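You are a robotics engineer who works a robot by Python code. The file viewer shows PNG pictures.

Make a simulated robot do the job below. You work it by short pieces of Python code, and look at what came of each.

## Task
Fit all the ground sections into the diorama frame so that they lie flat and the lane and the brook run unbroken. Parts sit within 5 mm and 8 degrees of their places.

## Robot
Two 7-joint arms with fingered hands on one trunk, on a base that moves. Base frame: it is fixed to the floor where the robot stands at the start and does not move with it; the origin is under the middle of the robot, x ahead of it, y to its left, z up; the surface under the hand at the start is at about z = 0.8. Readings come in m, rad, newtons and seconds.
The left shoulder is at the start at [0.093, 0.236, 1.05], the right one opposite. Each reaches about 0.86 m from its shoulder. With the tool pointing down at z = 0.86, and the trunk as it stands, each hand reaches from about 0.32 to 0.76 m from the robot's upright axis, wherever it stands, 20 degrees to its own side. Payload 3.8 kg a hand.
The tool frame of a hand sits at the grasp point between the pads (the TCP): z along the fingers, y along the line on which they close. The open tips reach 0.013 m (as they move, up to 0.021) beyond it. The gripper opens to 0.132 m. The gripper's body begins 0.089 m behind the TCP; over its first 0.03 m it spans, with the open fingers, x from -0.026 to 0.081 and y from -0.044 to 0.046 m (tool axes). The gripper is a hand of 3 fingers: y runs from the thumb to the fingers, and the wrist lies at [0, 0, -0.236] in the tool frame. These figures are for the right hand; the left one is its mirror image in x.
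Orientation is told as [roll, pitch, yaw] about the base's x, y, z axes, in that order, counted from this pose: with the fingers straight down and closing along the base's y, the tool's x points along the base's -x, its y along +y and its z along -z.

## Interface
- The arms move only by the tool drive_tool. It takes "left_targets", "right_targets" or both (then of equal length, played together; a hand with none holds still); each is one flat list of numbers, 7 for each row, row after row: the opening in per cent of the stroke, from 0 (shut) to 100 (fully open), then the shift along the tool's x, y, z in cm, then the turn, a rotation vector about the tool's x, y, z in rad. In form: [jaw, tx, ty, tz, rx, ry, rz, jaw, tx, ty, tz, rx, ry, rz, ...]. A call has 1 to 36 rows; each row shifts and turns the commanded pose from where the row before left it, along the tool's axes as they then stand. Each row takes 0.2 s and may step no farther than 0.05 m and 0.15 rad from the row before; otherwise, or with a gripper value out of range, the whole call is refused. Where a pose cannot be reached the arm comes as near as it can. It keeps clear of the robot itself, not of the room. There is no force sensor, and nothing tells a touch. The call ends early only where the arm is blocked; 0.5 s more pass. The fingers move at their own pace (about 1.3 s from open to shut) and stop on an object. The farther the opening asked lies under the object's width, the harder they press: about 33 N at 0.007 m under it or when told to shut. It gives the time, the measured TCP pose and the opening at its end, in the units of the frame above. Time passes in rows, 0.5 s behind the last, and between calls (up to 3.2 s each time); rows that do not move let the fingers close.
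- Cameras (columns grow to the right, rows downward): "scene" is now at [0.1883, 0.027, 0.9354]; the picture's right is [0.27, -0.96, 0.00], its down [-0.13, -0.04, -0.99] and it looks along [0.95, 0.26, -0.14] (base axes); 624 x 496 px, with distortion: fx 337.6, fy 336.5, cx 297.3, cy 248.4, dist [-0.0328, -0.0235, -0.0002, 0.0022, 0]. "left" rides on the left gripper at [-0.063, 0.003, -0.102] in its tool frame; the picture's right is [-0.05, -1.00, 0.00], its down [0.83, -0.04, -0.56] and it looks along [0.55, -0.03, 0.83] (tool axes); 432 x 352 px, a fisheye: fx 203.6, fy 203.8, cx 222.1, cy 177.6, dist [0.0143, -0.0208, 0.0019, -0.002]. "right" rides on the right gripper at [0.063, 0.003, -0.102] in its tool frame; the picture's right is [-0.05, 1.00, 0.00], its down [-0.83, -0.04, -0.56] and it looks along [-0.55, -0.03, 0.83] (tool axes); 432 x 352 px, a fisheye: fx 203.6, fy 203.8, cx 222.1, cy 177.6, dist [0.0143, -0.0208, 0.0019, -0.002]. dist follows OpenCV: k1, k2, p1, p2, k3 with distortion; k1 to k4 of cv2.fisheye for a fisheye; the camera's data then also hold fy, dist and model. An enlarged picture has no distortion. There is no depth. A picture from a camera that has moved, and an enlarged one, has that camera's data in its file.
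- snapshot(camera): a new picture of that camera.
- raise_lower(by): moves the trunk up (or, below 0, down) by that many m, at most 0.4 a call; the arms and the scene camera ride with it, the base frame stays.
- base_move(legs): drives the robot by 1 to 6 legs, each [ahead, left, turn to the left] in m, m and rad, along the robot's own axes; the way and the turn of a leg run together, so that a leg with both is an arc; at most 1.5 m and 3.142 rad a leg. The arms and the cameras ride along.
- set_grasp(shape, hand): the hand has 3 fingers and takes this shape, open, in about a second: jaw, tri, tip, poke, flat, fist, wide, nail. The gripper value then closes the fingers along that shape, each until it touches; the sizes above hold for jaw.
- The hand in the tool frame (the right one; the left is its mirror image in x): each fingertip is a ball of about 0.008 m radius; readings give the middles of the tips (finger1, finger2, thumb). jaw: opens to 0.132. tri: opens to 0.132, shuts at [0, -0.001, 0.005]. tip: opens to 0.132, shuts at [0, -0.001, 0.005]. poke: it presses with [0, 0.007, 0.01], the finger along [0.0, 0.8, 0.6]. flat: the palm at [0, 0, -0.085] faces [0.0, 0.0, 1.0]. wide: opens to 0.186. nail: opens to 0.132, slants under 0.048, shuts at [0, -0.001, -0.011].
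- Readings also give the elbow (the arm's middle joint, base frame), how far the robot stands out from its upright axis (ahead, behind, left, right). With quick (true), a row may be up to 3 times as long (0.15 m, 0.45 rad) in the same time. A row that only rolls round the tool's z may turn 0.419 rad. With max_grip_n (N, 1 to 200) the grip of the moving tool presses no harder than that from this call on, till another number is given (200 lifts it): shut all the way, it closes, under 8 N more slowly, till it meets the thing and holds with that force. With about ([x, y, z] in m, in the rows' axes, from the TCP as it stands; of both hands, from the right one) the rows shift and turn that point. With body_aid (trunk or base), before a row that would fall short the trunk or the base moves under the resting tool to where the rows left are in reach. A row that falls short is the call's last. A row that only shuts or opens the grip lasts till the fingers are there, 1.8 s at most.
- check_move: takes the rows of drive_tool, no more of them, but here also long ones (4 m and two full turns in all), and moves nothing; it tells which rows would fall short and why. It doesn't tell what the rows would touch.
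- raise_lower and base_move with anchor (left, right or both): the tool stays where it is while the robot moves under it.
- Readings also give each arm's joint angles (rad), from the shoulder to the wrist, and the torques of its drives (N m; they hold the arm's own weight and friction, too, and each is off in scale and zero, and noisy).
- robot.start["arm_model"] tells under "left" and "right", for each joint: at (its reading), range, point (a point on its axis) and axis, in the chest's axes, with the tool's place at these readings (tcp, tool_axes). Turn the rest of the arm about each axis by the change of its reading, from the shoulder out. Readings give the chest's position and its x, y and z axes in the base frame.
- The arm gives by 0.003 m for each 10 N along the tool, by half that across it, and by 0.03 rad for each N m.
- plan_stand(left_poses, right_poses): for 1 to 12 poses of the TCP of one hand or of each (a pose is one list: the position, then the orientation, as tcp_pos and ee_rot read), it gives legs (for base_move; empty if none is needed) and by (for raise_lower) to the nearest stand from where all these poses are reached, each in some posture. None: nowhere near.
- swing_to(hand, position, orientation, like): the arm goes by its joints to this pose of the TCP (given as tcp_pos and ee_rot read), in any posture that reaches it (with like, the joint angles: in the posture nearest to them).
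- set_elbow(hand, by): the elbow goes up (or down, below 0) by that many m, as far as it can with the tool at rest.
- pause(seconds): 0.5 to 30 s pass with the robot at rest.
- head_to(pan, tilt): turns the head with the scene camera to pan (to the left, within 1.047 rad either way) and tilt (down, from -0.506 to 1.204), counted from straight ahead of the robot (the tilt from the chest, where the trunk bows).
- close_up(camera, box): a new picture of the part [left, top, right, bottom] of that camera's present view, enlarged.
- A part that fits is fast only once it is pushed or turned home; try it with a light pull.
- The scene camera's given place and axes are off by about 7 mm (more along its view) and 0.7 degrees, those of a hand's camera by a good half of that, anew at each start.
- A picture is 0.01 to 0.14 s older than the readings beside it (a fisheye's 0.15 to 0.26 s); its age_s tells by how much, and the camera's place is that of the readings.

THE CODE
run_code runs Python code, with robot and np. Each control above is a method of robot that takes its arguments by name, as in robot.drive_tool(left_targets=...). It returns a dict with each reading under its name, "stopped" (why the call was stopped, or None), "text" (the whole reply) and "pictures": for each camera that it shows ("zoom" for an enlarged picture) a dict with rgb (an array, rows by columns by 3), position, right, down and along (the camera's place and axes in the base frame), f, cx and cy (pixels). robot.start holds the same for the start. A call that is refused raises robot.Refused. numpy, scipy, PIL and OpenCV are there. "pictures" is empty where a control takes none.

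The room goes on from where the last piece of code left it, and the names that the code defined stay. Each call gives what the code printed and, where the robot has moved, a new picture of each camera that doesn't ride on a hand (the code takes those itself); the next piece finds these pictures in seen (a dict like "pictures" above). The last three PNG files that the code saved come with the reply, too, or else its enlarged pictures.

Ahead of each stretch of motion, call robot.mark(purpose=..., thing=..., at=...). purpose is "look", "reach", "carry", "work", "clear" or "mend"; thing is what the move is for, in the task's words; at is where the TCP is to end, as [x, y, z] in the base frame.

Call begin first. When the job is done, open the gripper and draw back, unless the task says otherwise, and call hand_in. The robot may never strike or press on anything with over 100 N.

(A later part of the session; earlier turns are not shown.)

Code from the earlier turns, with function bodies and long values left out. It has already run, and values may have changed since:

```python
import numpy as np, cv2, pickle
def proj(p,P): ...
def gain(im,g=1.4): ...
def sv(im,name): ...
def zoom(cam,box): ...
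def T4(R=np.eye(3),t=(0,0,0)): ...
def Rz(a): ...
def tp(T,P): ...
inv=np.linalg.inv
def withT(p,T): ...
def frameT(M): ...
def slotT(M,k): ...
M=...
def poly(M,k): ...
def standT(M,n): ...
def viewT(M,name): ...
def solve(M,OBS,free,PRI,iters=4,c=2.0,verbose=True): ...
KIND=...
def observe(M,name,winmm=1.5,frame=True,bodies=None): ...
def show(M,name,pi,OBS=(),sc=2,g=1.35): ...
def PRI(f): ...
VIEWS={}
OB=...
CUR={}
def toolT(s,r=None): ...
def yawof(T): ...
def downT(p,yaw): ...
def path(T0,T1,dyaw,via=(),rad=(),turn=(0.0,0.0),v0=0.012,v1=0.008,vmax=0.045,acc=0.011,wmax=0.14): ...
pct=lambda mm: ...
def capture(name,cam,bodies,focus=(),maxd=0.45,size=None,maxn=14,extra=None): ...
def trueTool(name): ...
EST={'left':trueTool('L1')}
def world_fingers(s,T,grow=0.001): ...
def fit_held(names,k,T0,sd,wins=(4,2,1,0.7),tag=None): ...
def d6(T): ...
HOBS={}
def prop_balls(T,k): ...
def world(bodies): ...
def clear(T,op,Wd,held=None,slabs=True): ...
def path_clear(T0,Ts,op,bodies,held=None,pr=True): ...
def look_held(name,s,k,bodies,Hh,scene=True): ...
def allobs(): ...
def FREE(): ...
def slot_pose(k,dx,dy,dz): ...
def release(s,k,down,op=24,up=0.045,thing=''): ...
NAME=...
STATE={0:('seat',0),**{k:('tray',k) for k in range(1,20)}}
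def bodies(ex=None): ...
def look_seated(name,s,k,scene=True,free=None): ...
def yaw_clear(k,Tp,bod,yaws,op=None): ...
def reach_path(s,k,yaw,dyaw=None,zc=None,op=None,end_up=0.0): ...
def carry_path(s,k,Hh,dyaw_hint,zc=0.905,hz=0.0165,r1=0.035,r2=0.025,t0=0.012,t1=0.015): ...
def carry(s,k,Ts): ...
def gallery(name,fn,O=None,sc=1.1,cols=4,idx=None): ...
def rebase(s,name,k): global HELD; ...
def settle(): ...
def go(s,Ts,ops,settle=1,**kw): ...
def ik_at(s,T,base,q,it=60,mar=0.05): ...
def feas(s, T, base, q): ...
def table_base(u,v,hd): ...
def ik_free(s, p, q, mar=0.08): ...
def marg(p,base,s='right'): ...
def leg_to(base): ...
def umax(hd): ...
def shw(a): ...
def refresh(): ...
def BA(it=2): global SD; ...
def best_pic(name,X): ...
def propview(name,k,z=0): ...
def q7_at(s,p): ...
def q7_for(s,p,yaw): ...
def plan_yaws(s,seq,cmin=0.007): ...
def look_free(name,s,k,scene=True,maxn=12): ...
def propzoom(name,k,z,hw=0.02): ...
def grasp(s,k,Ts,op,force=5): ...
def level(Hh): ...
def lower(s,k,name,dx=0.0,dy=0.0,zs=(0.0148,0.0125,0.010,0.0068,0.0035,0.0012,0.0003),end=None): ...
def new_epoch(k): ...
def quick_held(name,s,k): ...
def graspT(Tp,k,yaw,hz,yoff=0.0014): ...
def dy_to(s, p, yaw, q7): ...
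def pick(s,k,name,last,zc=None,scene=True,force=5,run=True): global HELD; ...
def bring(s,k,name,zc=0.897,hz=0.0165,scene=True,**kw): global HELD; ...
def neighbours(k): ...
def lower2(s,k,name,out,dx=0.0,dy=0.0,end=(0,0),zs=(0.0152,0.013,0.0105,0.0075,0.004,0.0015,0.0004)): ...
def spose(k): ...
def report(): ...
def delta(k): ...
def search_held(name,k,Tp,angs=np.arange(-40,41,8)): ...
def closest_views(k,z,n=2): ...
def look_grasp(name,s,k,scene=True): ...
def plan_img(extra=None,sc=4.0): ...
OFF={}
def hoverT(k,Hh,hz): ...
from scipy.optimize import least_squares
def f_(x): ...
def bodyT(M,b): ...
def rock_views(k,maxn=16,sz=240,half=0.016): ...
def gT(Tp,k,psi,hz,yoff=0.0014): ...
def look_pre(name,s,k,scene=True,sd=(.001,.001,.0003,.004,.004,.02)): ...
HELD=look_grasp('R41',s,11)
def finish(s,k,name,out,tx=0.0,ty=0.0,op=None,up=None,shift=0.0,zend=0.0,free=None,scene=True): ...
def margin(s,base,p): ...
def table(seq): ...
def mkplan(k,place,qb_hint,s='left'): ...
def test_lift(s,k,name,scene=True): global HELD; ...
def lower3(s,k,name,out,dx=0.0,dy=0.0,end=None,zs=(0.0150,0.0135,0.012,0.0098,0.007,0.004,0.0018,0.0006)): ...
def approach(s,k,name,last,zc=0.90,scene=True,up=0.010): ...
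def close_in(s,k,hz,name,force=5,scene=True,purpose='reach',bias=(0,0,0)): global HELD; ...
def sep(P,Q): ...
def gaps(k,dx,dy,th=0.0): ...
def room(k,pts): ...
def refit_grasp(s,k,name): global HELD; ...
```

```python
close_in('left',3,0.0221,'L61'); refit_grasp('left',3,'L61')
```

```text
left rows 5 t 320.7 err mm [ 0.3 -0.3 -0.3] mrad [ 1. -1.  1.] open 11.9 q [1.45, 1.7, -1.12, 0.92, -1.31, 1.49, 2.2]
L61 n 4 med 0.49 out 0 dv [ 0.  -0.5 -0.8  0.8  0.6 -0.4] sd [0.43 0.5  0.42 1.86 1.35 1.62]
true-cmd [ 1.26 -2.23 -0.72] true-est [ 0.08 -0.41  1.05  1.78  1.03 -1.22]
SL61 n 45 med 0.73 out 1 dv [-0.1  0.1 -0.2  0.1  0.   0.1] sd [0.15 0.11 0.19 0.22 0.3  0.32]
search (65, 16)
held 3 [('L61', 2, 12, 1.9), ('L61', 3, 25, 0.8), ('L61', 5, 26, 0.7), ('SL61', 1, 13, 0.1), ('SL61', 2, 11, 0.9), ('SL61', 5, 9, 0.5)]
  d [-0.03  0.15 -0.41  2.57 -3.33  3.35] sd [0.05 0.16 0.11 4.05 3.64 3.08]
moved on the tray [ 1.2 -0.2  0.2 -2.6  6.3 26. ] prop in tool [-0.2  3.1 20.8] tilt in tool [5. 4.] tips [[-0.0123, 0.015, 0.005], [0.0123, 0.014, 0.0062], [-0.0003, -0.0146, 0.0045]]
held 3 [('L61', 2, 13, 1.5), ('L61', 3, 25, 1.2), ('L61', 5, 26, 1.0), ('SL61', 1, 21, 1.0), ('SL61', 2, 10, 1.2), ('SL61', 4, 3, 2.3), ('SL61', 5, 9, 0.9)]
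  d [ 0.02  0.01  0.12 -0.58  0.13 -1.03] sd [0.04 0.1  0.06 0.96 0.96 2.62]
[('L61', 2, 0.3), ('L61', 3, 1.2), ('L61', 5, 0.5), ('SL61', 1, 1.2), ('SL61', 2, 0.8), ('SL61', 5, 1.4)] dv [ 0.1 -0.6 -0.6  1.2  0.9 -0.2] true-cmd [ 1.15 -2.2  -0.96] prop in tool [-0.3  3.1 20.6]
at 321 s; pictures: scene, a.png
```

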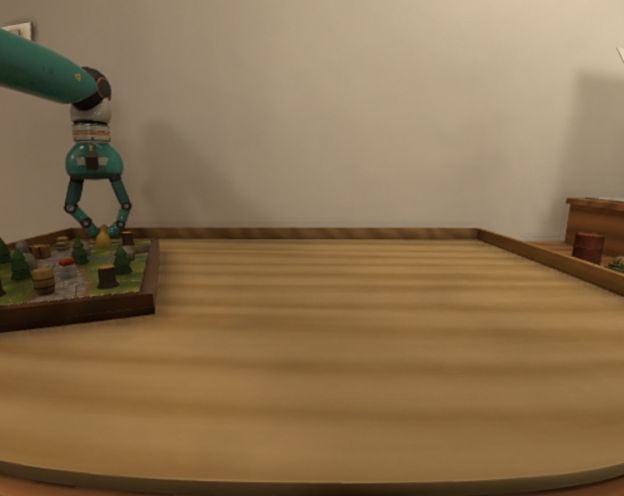

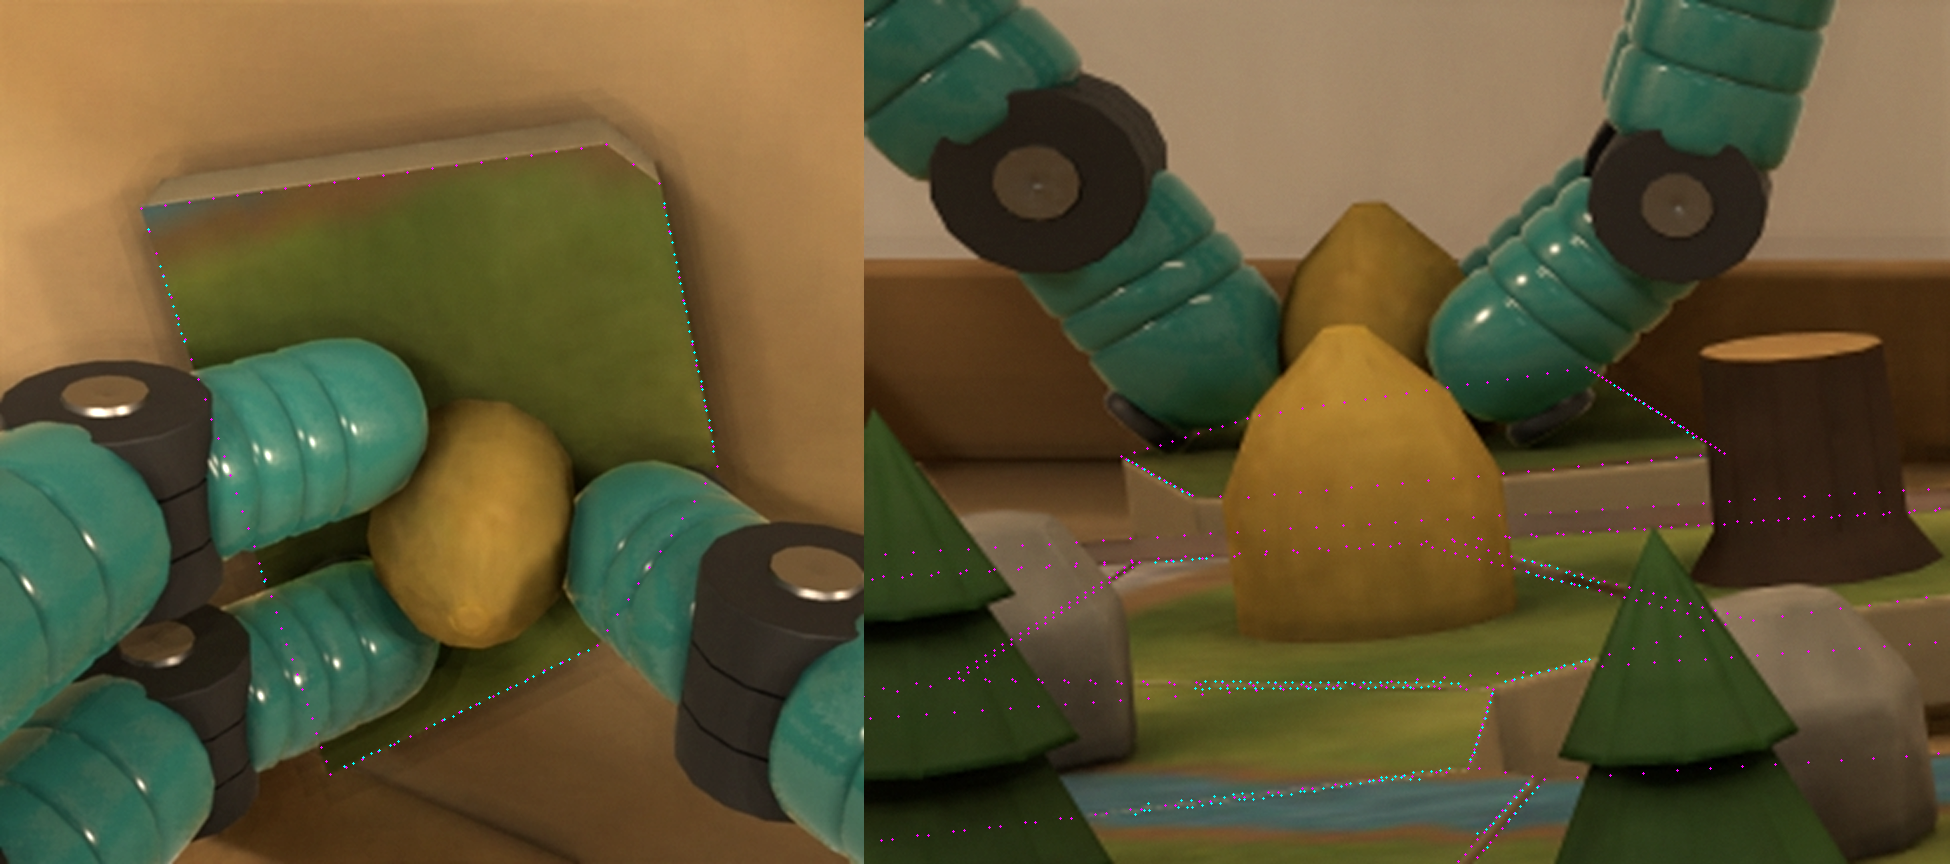

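```python
OFF[3]=(-0.0003,0.0006)
bring('left',3,'L62',zc=0.898,hz=0.018,r1=0.03,r2=0.02)
```

```text
turn -18 rows 9
 clr f 24 34 50 60 39 33 32 27 21
 clr h 11 12 27 43 18 17 15 12 6(slab4)
left rows 9 t 322.9 err mm [ 1.9 -0.4  0.2] mrad [-4. -4. -2.] open 10.8 q [1.49, 2.02, -1.11, 1.83, -1.26, 1.38, 2.52]
L62 n 56 med 0.74 out 4 dv [ 0.6  0.3 -0.5 -0.1 -1.4 -0.2] sd [0.05 0.06 0.03 0.32 0.24 0.21]
true-cmd [ 1.8  -1.5  -1.43] true-est [ 0.66 -0.72  0.39 -4.78  0.8   2.26]
held 3 [('L62', 2, 11, 0.0)]
  d [-1.10e-01 -0.00e+00 -1.00e-02 -7.80e-01  1.50e-01  1.01e+01] sd [ 0.36  2.    0.99 29.65 29.88  9.64]
SL62 n 38 med 0.77 out 1 dv [-0.1  0.1 -0.2  0.1  0.2 -0.1] sd [0.17 0.13 0.22 0.3  0.38 0.33]
held 3 [('L62', 2, 11, 0.3), ('SL62', 0, 4, 0.3), ('SL62', 1, 65, 2.1), ('SL62', 2, 14, 1.0), ('SL62', 3, 7, 0.4), ('SL62', 4, 5, 0.9)]
  d [ 1.000e-02  1.180e+00 -7.000e-02 -1.383e+01  1.328e+01  5.220e+00] sd [0.05 0.88 0.13 1.9  2.6  2.22]
held vs slot [ -0.75   2.57  17.58 -14.18   8.47   2.92]  slip [  0.    1.2  -0.1 -13.8  13.3   5.2]
at 323 s; pictures: scene, a.png
```

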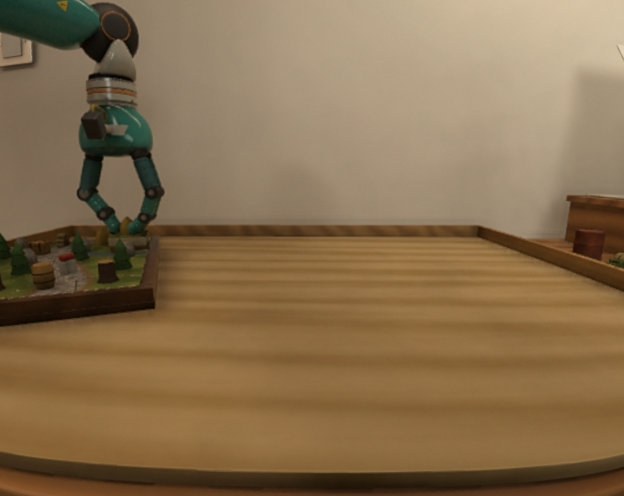

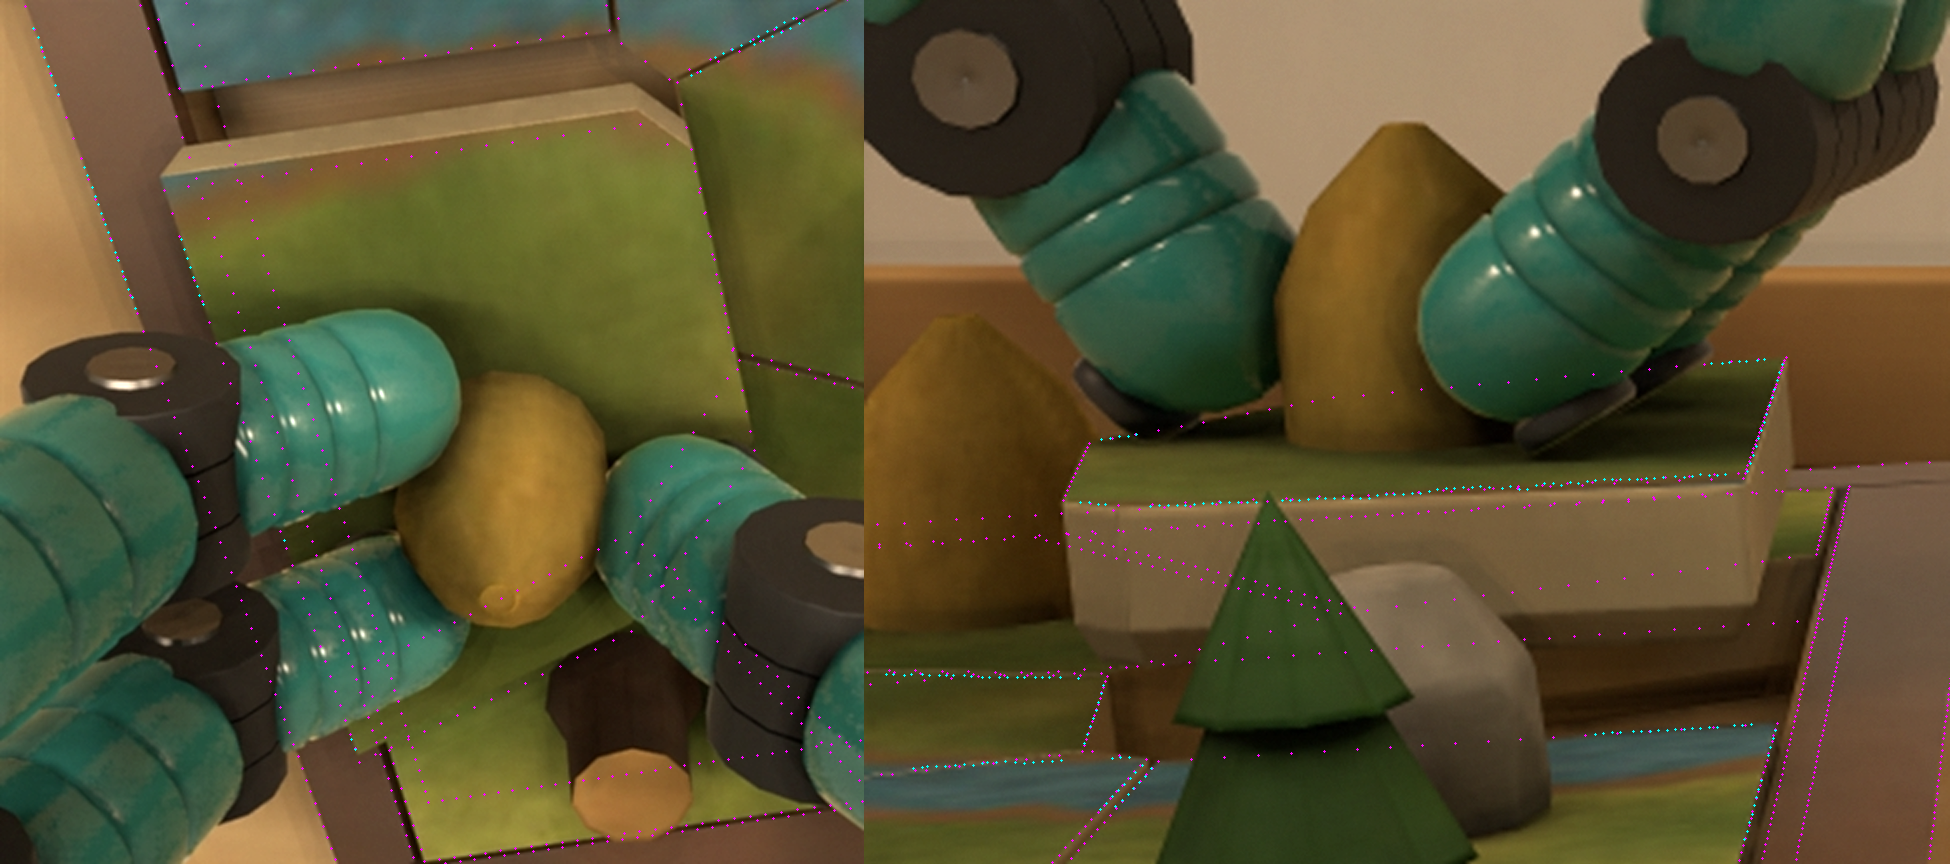

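```python
k=3; P=poly(M,3); print(P.round(4)); Th=bodyT(M,('held',3,'L62')); q=withT(VIEWS['L62']['pics'][0],viewT(M,'L62')); print((proj(q,tp(Th,P))*2).round(0))
uv=(np.array([(692,149),(639,110),(161,177)])+.5)/2-.5; idx=[0,1,2]
def f_(x): return (proj(q,tp(Th@T4(Rz(x[2]),(x[0],x[1],0)),P[idx]))-uv).ravel()
r_=least_squares(f_,[0,0,0]); print(r_.x*1000,r_.fun.round(1)); Th1=Th@T4(Rz(r_.x[2]),(r_.x[0],r_.x[1],0))
Th=fit_held(['L62','SL62'],3,Th1,[.0005,.00015,.0005,.01,.01,.01],wins=(1,0.7)); print((d6(inv(slotT(M,k))@Th)*1000).round(2),'slip',(d6(inv(HELD)@inv(trueTool('L62'))@Th)*1000).round(1))
sv(np.hstack([show(M,'L62',0,HOBS['L62'],2),show(M,'SL62',0,HOBS['L62'],1.74)[:864]]),'a.png')
```

```text
[[-0.0263 -0.0248  0.    ]
 [-0.0222 -0.0289  0.    ]
 [ 0.0193 -0.0312  0.    ]
 [ 0.0193  0.0348  0.    ]
 [-0.0138  0.0226  0.    ]
 [-0.0286  0.0037  0.    ]]
[[694. 163.]
 [640. 124.]
 [163. 189.]
 [359. 761.]
 [631. 631.]
 [754. 450.]]
[-0.1137668  -1.135077    2.17538472] [ 0.7  0.1 -0.2 -0.1 -0.5  0.1]
held 3 [('L62', 2, 11, 0.4), ('SL62', 0, 4, 0.2), ('SL62', 1, 67, 2.4), ('SL62', 2, 14, 1.5), ('SL62', 3, 7, 0.3), ('SL62', 4, 4, 0.3)]
  d [ 0.09  0.03  0.14  0.14  1.52 -1.74] sd [0.05 0.15 0.05 1.85 2.42 2.45]
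[ -0.77   1.47  17.74 -14.04   9.99   3.35] slip [ -0.    0.1   0.1 -13.7  14.8   5.7]
at 323 s; pictures: a.png
```

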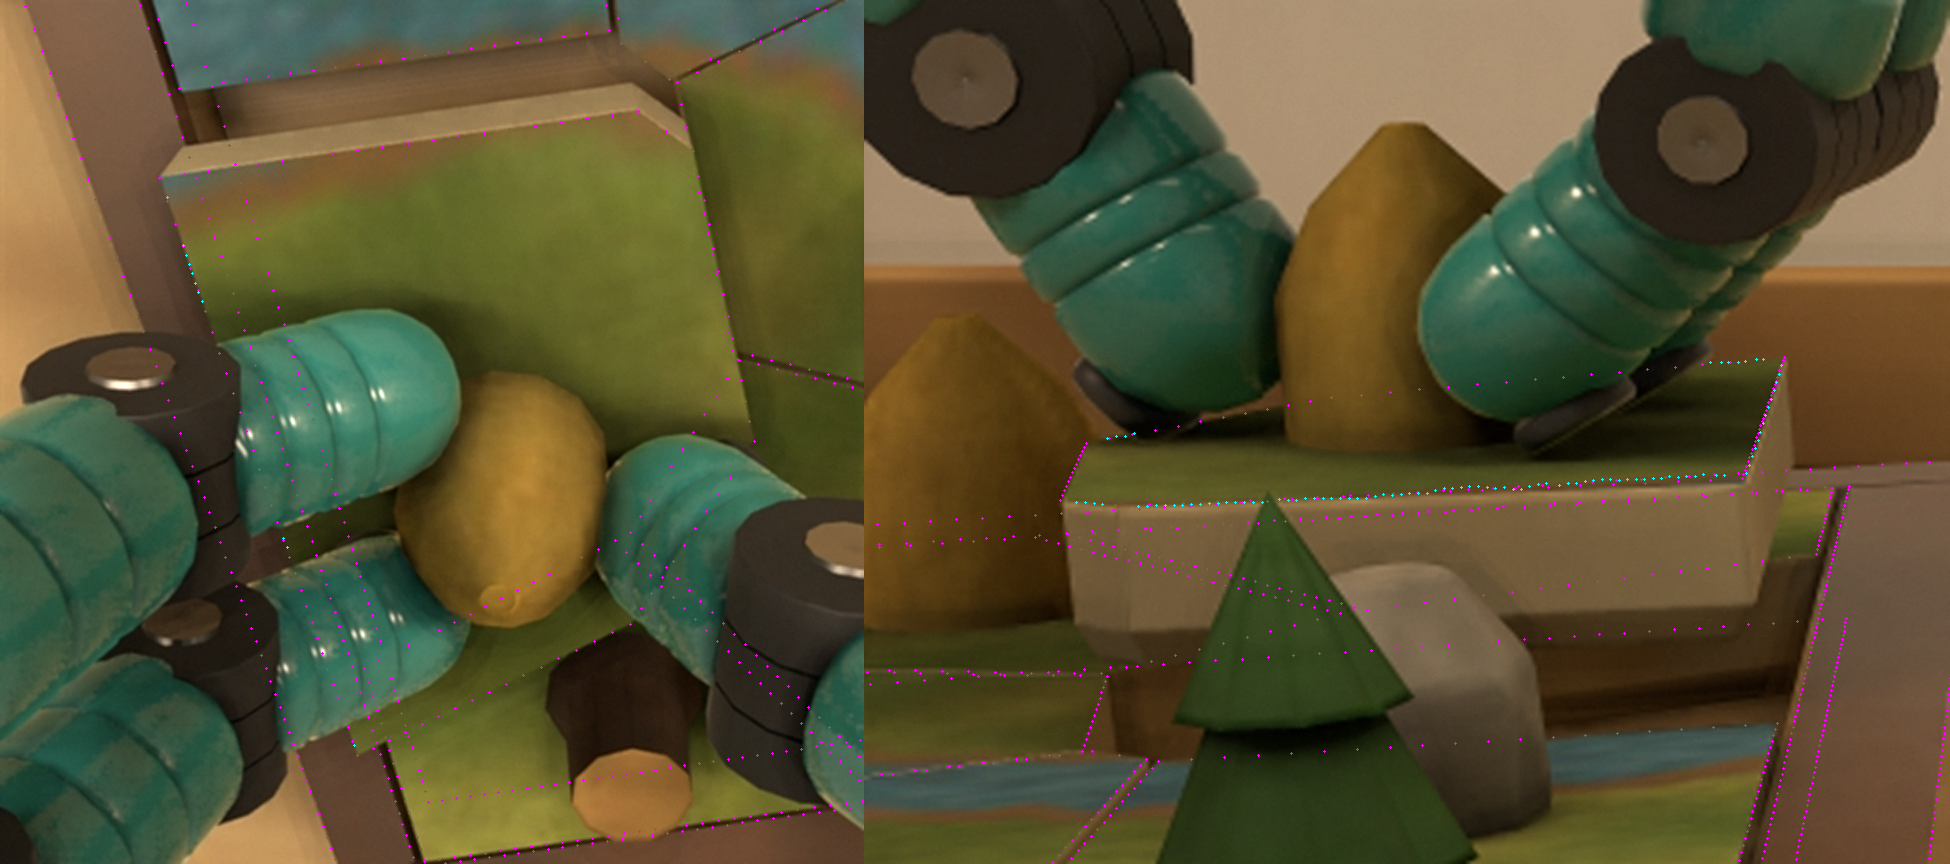

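```python
lower3('left',3,'L62','L63',dx=-0.0003,dy=0.0005,end=(-0.0002,0.0002),zs=(0.016,0.0142,0.0126,0.0108,0.0086,0.0062,0.0036,0.0014,0.0))
```

```text
held vs slot [ -0.77   1.47  17.74 -14.04   9.99   3.35]
left rows 9 t 325.7 err mm [-2.2 -0.4  0.4] mrad [-1. -4.  5.] open 11.0 q [1.46, 2.04, -1.14, 1.87, -1.28, 1.29, 2.53]
L63 n 8 med 0.42 out 0 dv [-1.2  0.3  0.5 -0.6 -1.2  1.2] sd [0.2  0.27 0.13 1.33 1.09 0.37]
true-est [-0.69 -0.28 -0.22 -4.31 -0.24 -3.31]
held 3 [('L63', 1, 7, 0.0), ('L63', 2, 10, 1.4), ('L63', 3, 31, 0.4), ('L63', 5, 25, 0.5)]
  d [ -0.45  -0.52   0.74 -19.77  -2.94   3.59] sd [0.06 0.05 0.15 2.27 8.47 4.14]
held vs slot [ -1.    -0.93   0.98 -21.09  -7.14   6.78]  slip [ -0.5  -0.5   0.7 -19.8  -2.9   3.6]
at 326 s; pictures: scene, a.png
```

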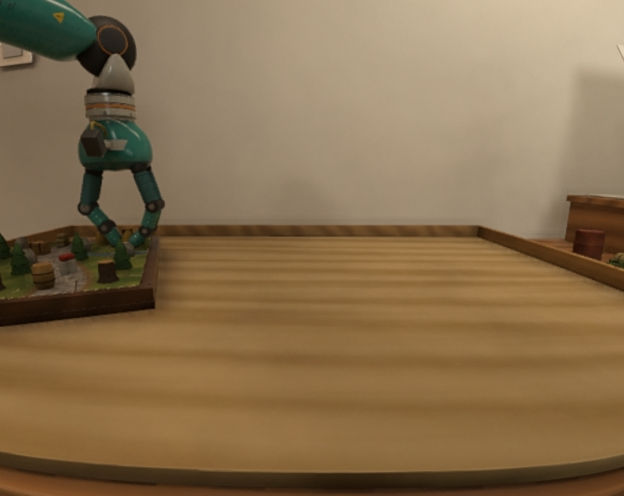

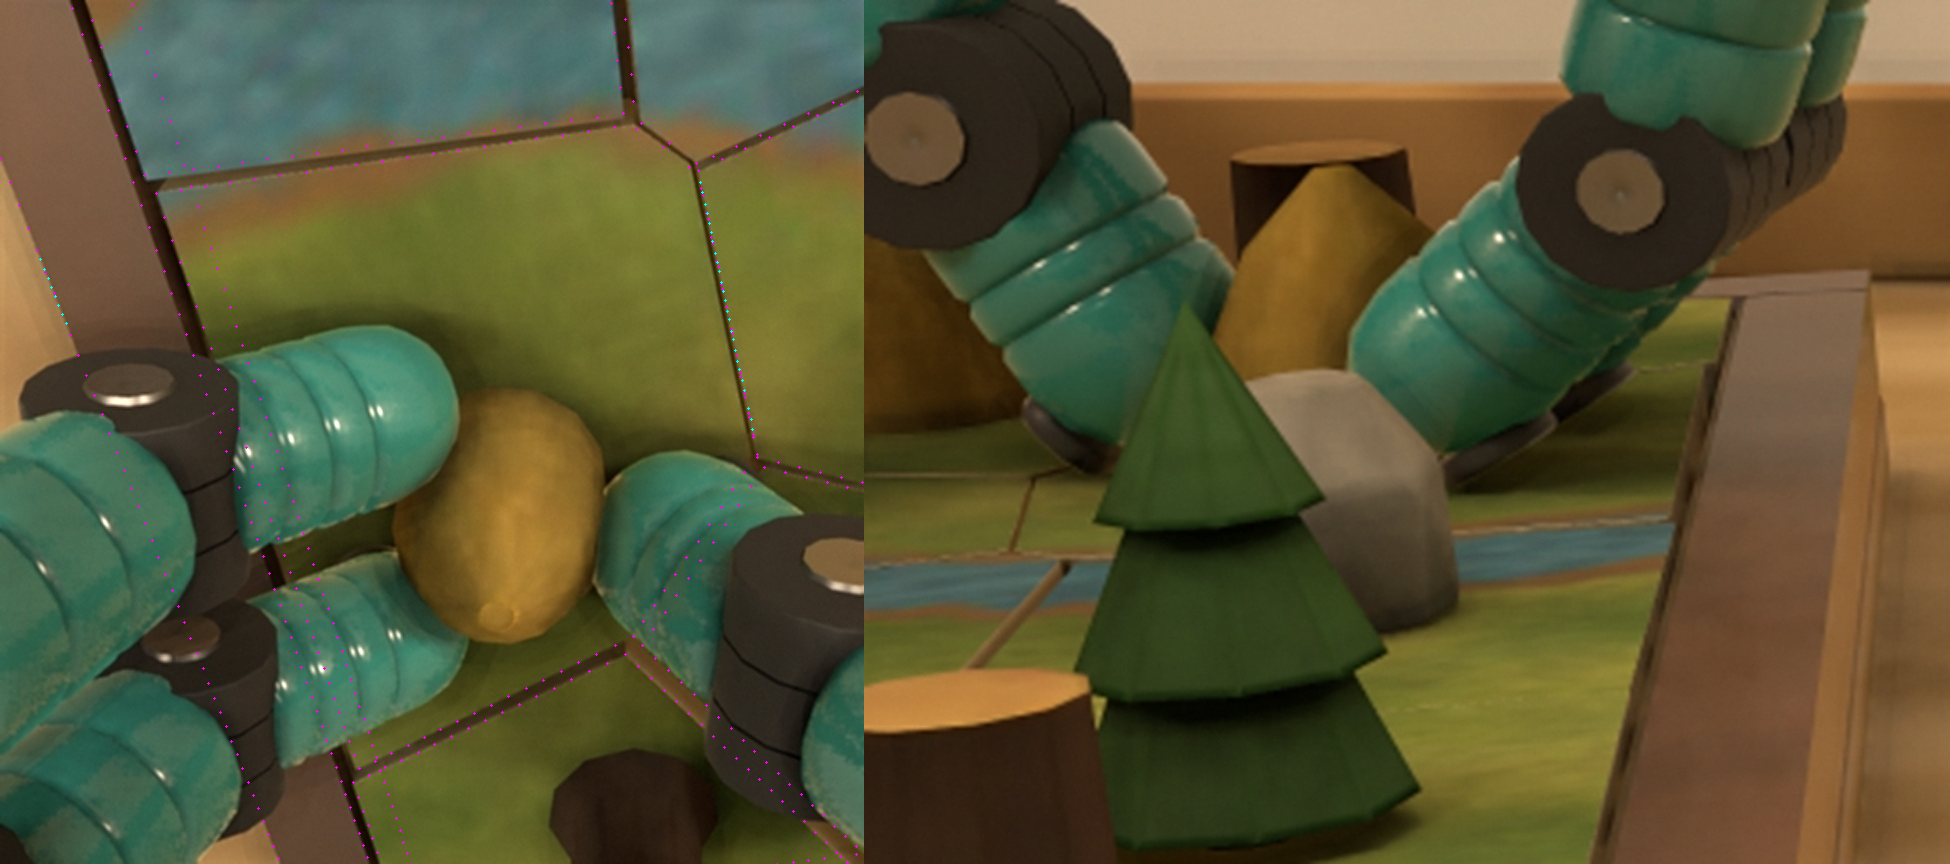

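```python
s='left'; k=3; EST[s]=trueTool('L63'); T0=EST[s]; Td=T4(t=(0.0003,0.0,-0.0003))@T0; Td2=T4(t=(0,0,-0.00005))@Td
T1=downT([0.70,0.36,0.985],yawof(T0)); Ts=path(Td,T1,0,via=[[*Td[:2,3],0.93]],rad=[(0.04,0.04)],v0=0.005,v1=0.012,acc=0.009)
ops=[pct(25) if T[2,3]<0.895 else 100 for T in Ts]; print(len(Ts),[round(T[2,3],3) for T in Ts],np.round(ops))
robot.mark(purpose='clear',thing=NAME[3],at=[float(a) for a in T1[:3,3]])
go(s,[Td,Td2]+Ts,[0,pct(25)]+ops)
STATE[3]=('seat',3); M.setdefault('s_3',np.zeros(3))
for j in range(1,20): new_epoch(j)
Tt=standT(M,2)@toolT(s); W,H=M['WH']; Fc=tp(frameT(M),np.array([[-.015,-.015,0],[W+.015,-.015,0],[W+.015,H+.015,0],[-.015,H+.015,0]]))
capture('L64',s,bodies(),extra=world_fingers(s,Tt),maxd=0.5,maxn=24,size=48); capture('SL64','scene',bodies(),maxd=0.9,maxn=10,size=60,extra=world_fingers(s,Tt))
sv(gain(cv2.resize(VIEWS['L64']['base']['rgb'],None,fx=2.5,fy=2.5),1.2),'a.png'); print(len(VIEWS['L64']['pics']),CUR['left_opening'])
```

```text
7 [np.float64(0.851), np.float64(0.868), np.float64(0.892), np.float64(0.924), np.float64(0.953), np.float64(0.972), np.float64(0.985)] [ 19.  19.  19. 100. 100. 100. 100.]
left rows 9 t 329.2 err mm [ 0.6 -1.1  1.7] mrad [-1.  2. -2.] open 131.2 q [1.63, 1.88, -0.82, 1.51, -1.31, 1.85, 2.45]
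14 0.1314
at 330 s; pictures: scene, a.png
```

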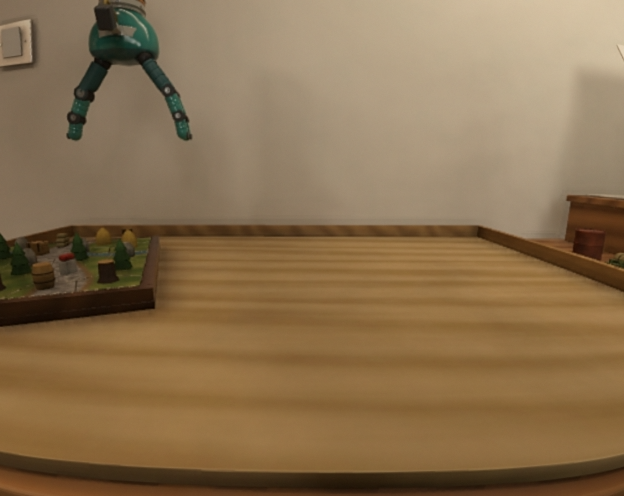

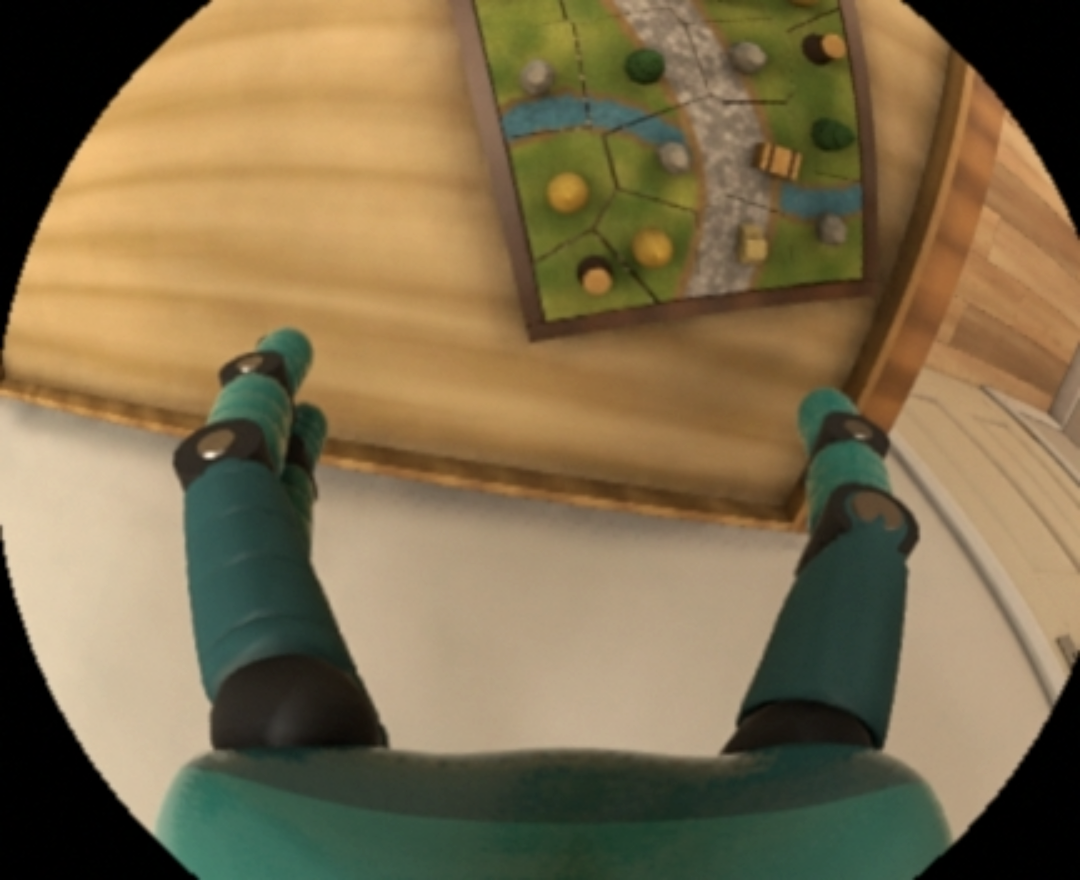

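```python
pk=lambda b:'s_%d'%b[1] if b[0]=='seat' else 's2_%d_%d'%b[1:]
fr=[pk(STATE[j]) for j in range(1,20)]; old={f:M[f].copy() for f in fr}
def PRI2(f): return (old[f],np.array([.0005,.0005,.012])) if f in old else PRI(f)
for w in (2,1,0.6):
    for n in ('L64','SL64'): OB[n]=observe(M,n,w)
    O=OB['L64']+OB['SL64']; sd=solve(M,O,['dv_L64','dv_SL64']+fr,PRI2,iters=2)
for j in range(1,20): print(j,KIND[j],(M[pk(STATE[j])]*[1000,1000,57.3]).round(1),'edges seen',sum(1 for o in O if o['key'][0]==STATE[j]))
# rectified top view
v=VIEWS['L64']; V=viewT(M,'L64'); sc=4.5; xs=np.arange(-14,204,1/sc)/1000; ys=np.arange(264,-14,-1/sc)/1000; X=tp(frameT(M),np.stack([*np.meshgrid(xs,ys),np.zeros((len(ys),len(xs)))],-1).reshape(-1,3))
acc=np.zeros((len(ys),len(xs),3)); wt=np.zeros((len(ys),len(xs)))
pics=v['pics']+[zoom('left',[x0,y0,x0+60,y0+60]) for x0 in (175,215,255,295) for y0 in (0,40,80)]
for p in pics:
    uv=proj(withT(p,V),X).reshape(len(ys),len(xs),2).astype(np.float32); h,w=p['rgb'].shape[:2]; m=np.clip(np.minimum(np.minimum(uv[...,0],w-1-uv[...,0]),np.minimum(uv[...,1],h-1-uv[...,1])),0,60)
    acc+=cv2.remap(p['rgb'],uv[...,0],uv[...,1],cv2.INTER_LINEAR)*m[...,None]; wt+=m
sv(gain((acc/np.maximum(wt,1e-6)[...,None]).astype(np.uint8),1.25),'a.png')
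zs=[zoom('scene',b) for b in ([0,225,84,292],[78,220,162,287],[0,262,84,329],[78,255,162,322])]
zi=[gain(cv2.resize(z['rgb'],(936,745),interpolation=cv2.INTER_CUBIC),1.6) for z in zs]; sv(np.vstack([np.hstack(zi[:2]),np.hstack(zi[2:])]),'b.png')
```

```text
obs 109 med 0.41 out 2
obs 116 med 0.45 out 2
obs 115 med 0.45 out 2
1 stump [-0.7 -0.   0.2] edges seen 1
2 stump [0.3 0.2 0.4] edges seen 4
3 hay [-0.6 -0.9  0. ] edges seen 10
4 stump [0.2 0.3 0. ] edges seen 8
5 tree [ 0.  -0.7  0.2] edges seen 3
6 bags [-0.9  0.1 -0.1] edges seen 6
7 crate [-0.4 -0.2  0.5] edges seen 3
8 rock [-0.5 -0.6  0.1] edges seen 4
9 barrel [ 0.1 -0.3  0.1] edges seen 4
10 tree [0.1 0.2 0.1] edges seen 5
11 rock [-1.8 -0.3  0.4] edges seen 8
12 hay [ 0.1 -0.4 -0.1] edges seen 2
13 stone [-0.6  0.2  0. ] edges seen 5
14 stump [ 0.3  0.3 -0.6] edges seen 5
15 rock [ 0.1 -0.7 -0.2] edges seen 7
16 tree [-0.1 -0.4  0. ] edges seen 4
17 hay [-1.1 -0.1  0.2] edges seen 9
18 rock [-0.1 -0.9 -0.2] edges seen 10
19 tree [-0.2 -0.2 -0.2] edges seen 10
at 330 s; pictures: a.png, b.png
```

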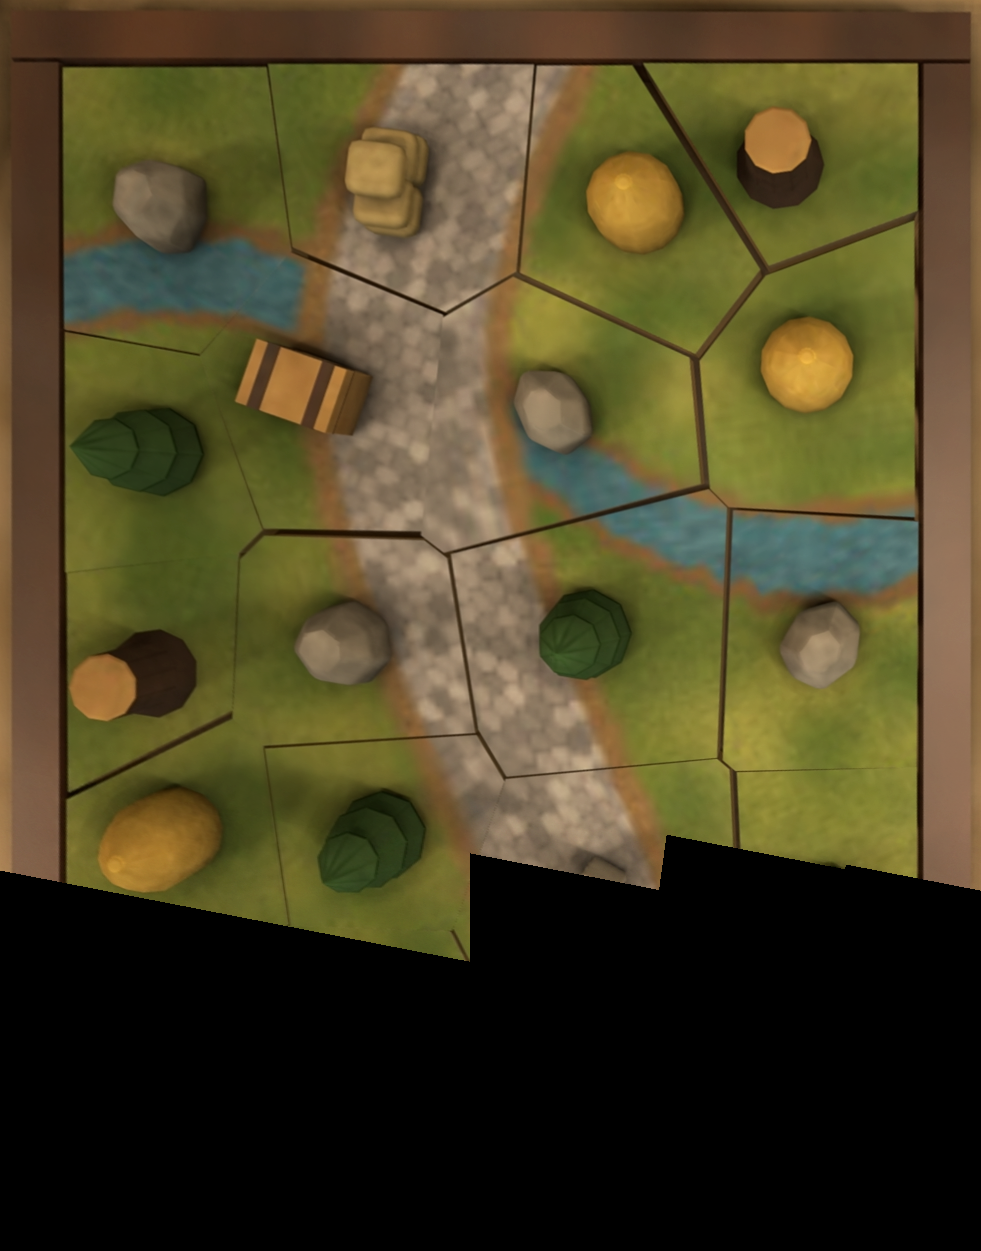

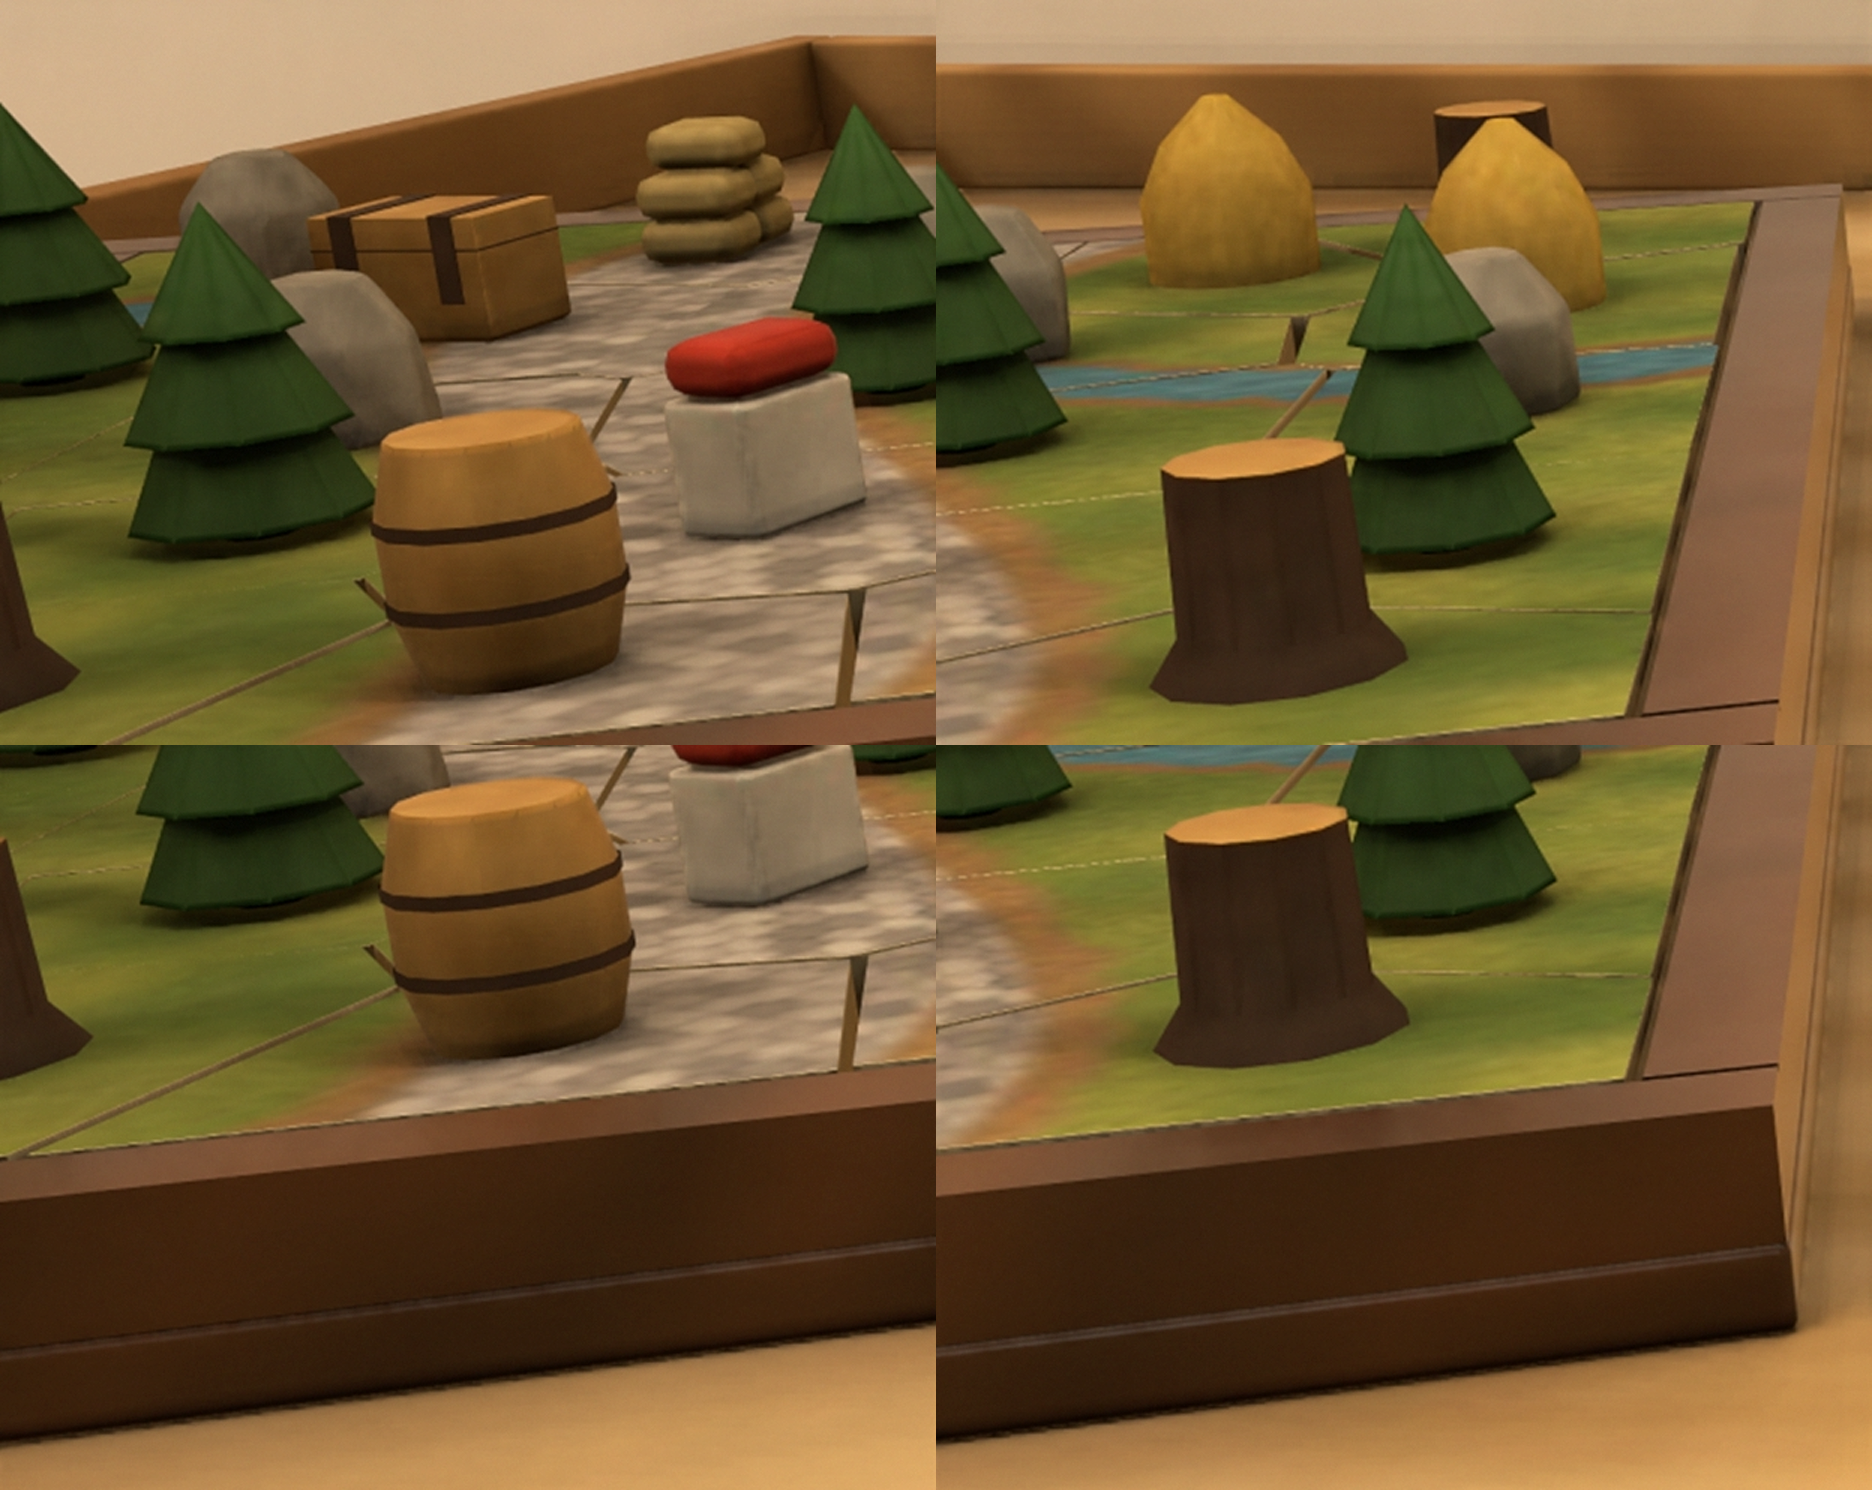

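Request:
hand_in()

```text
Handed in.
```

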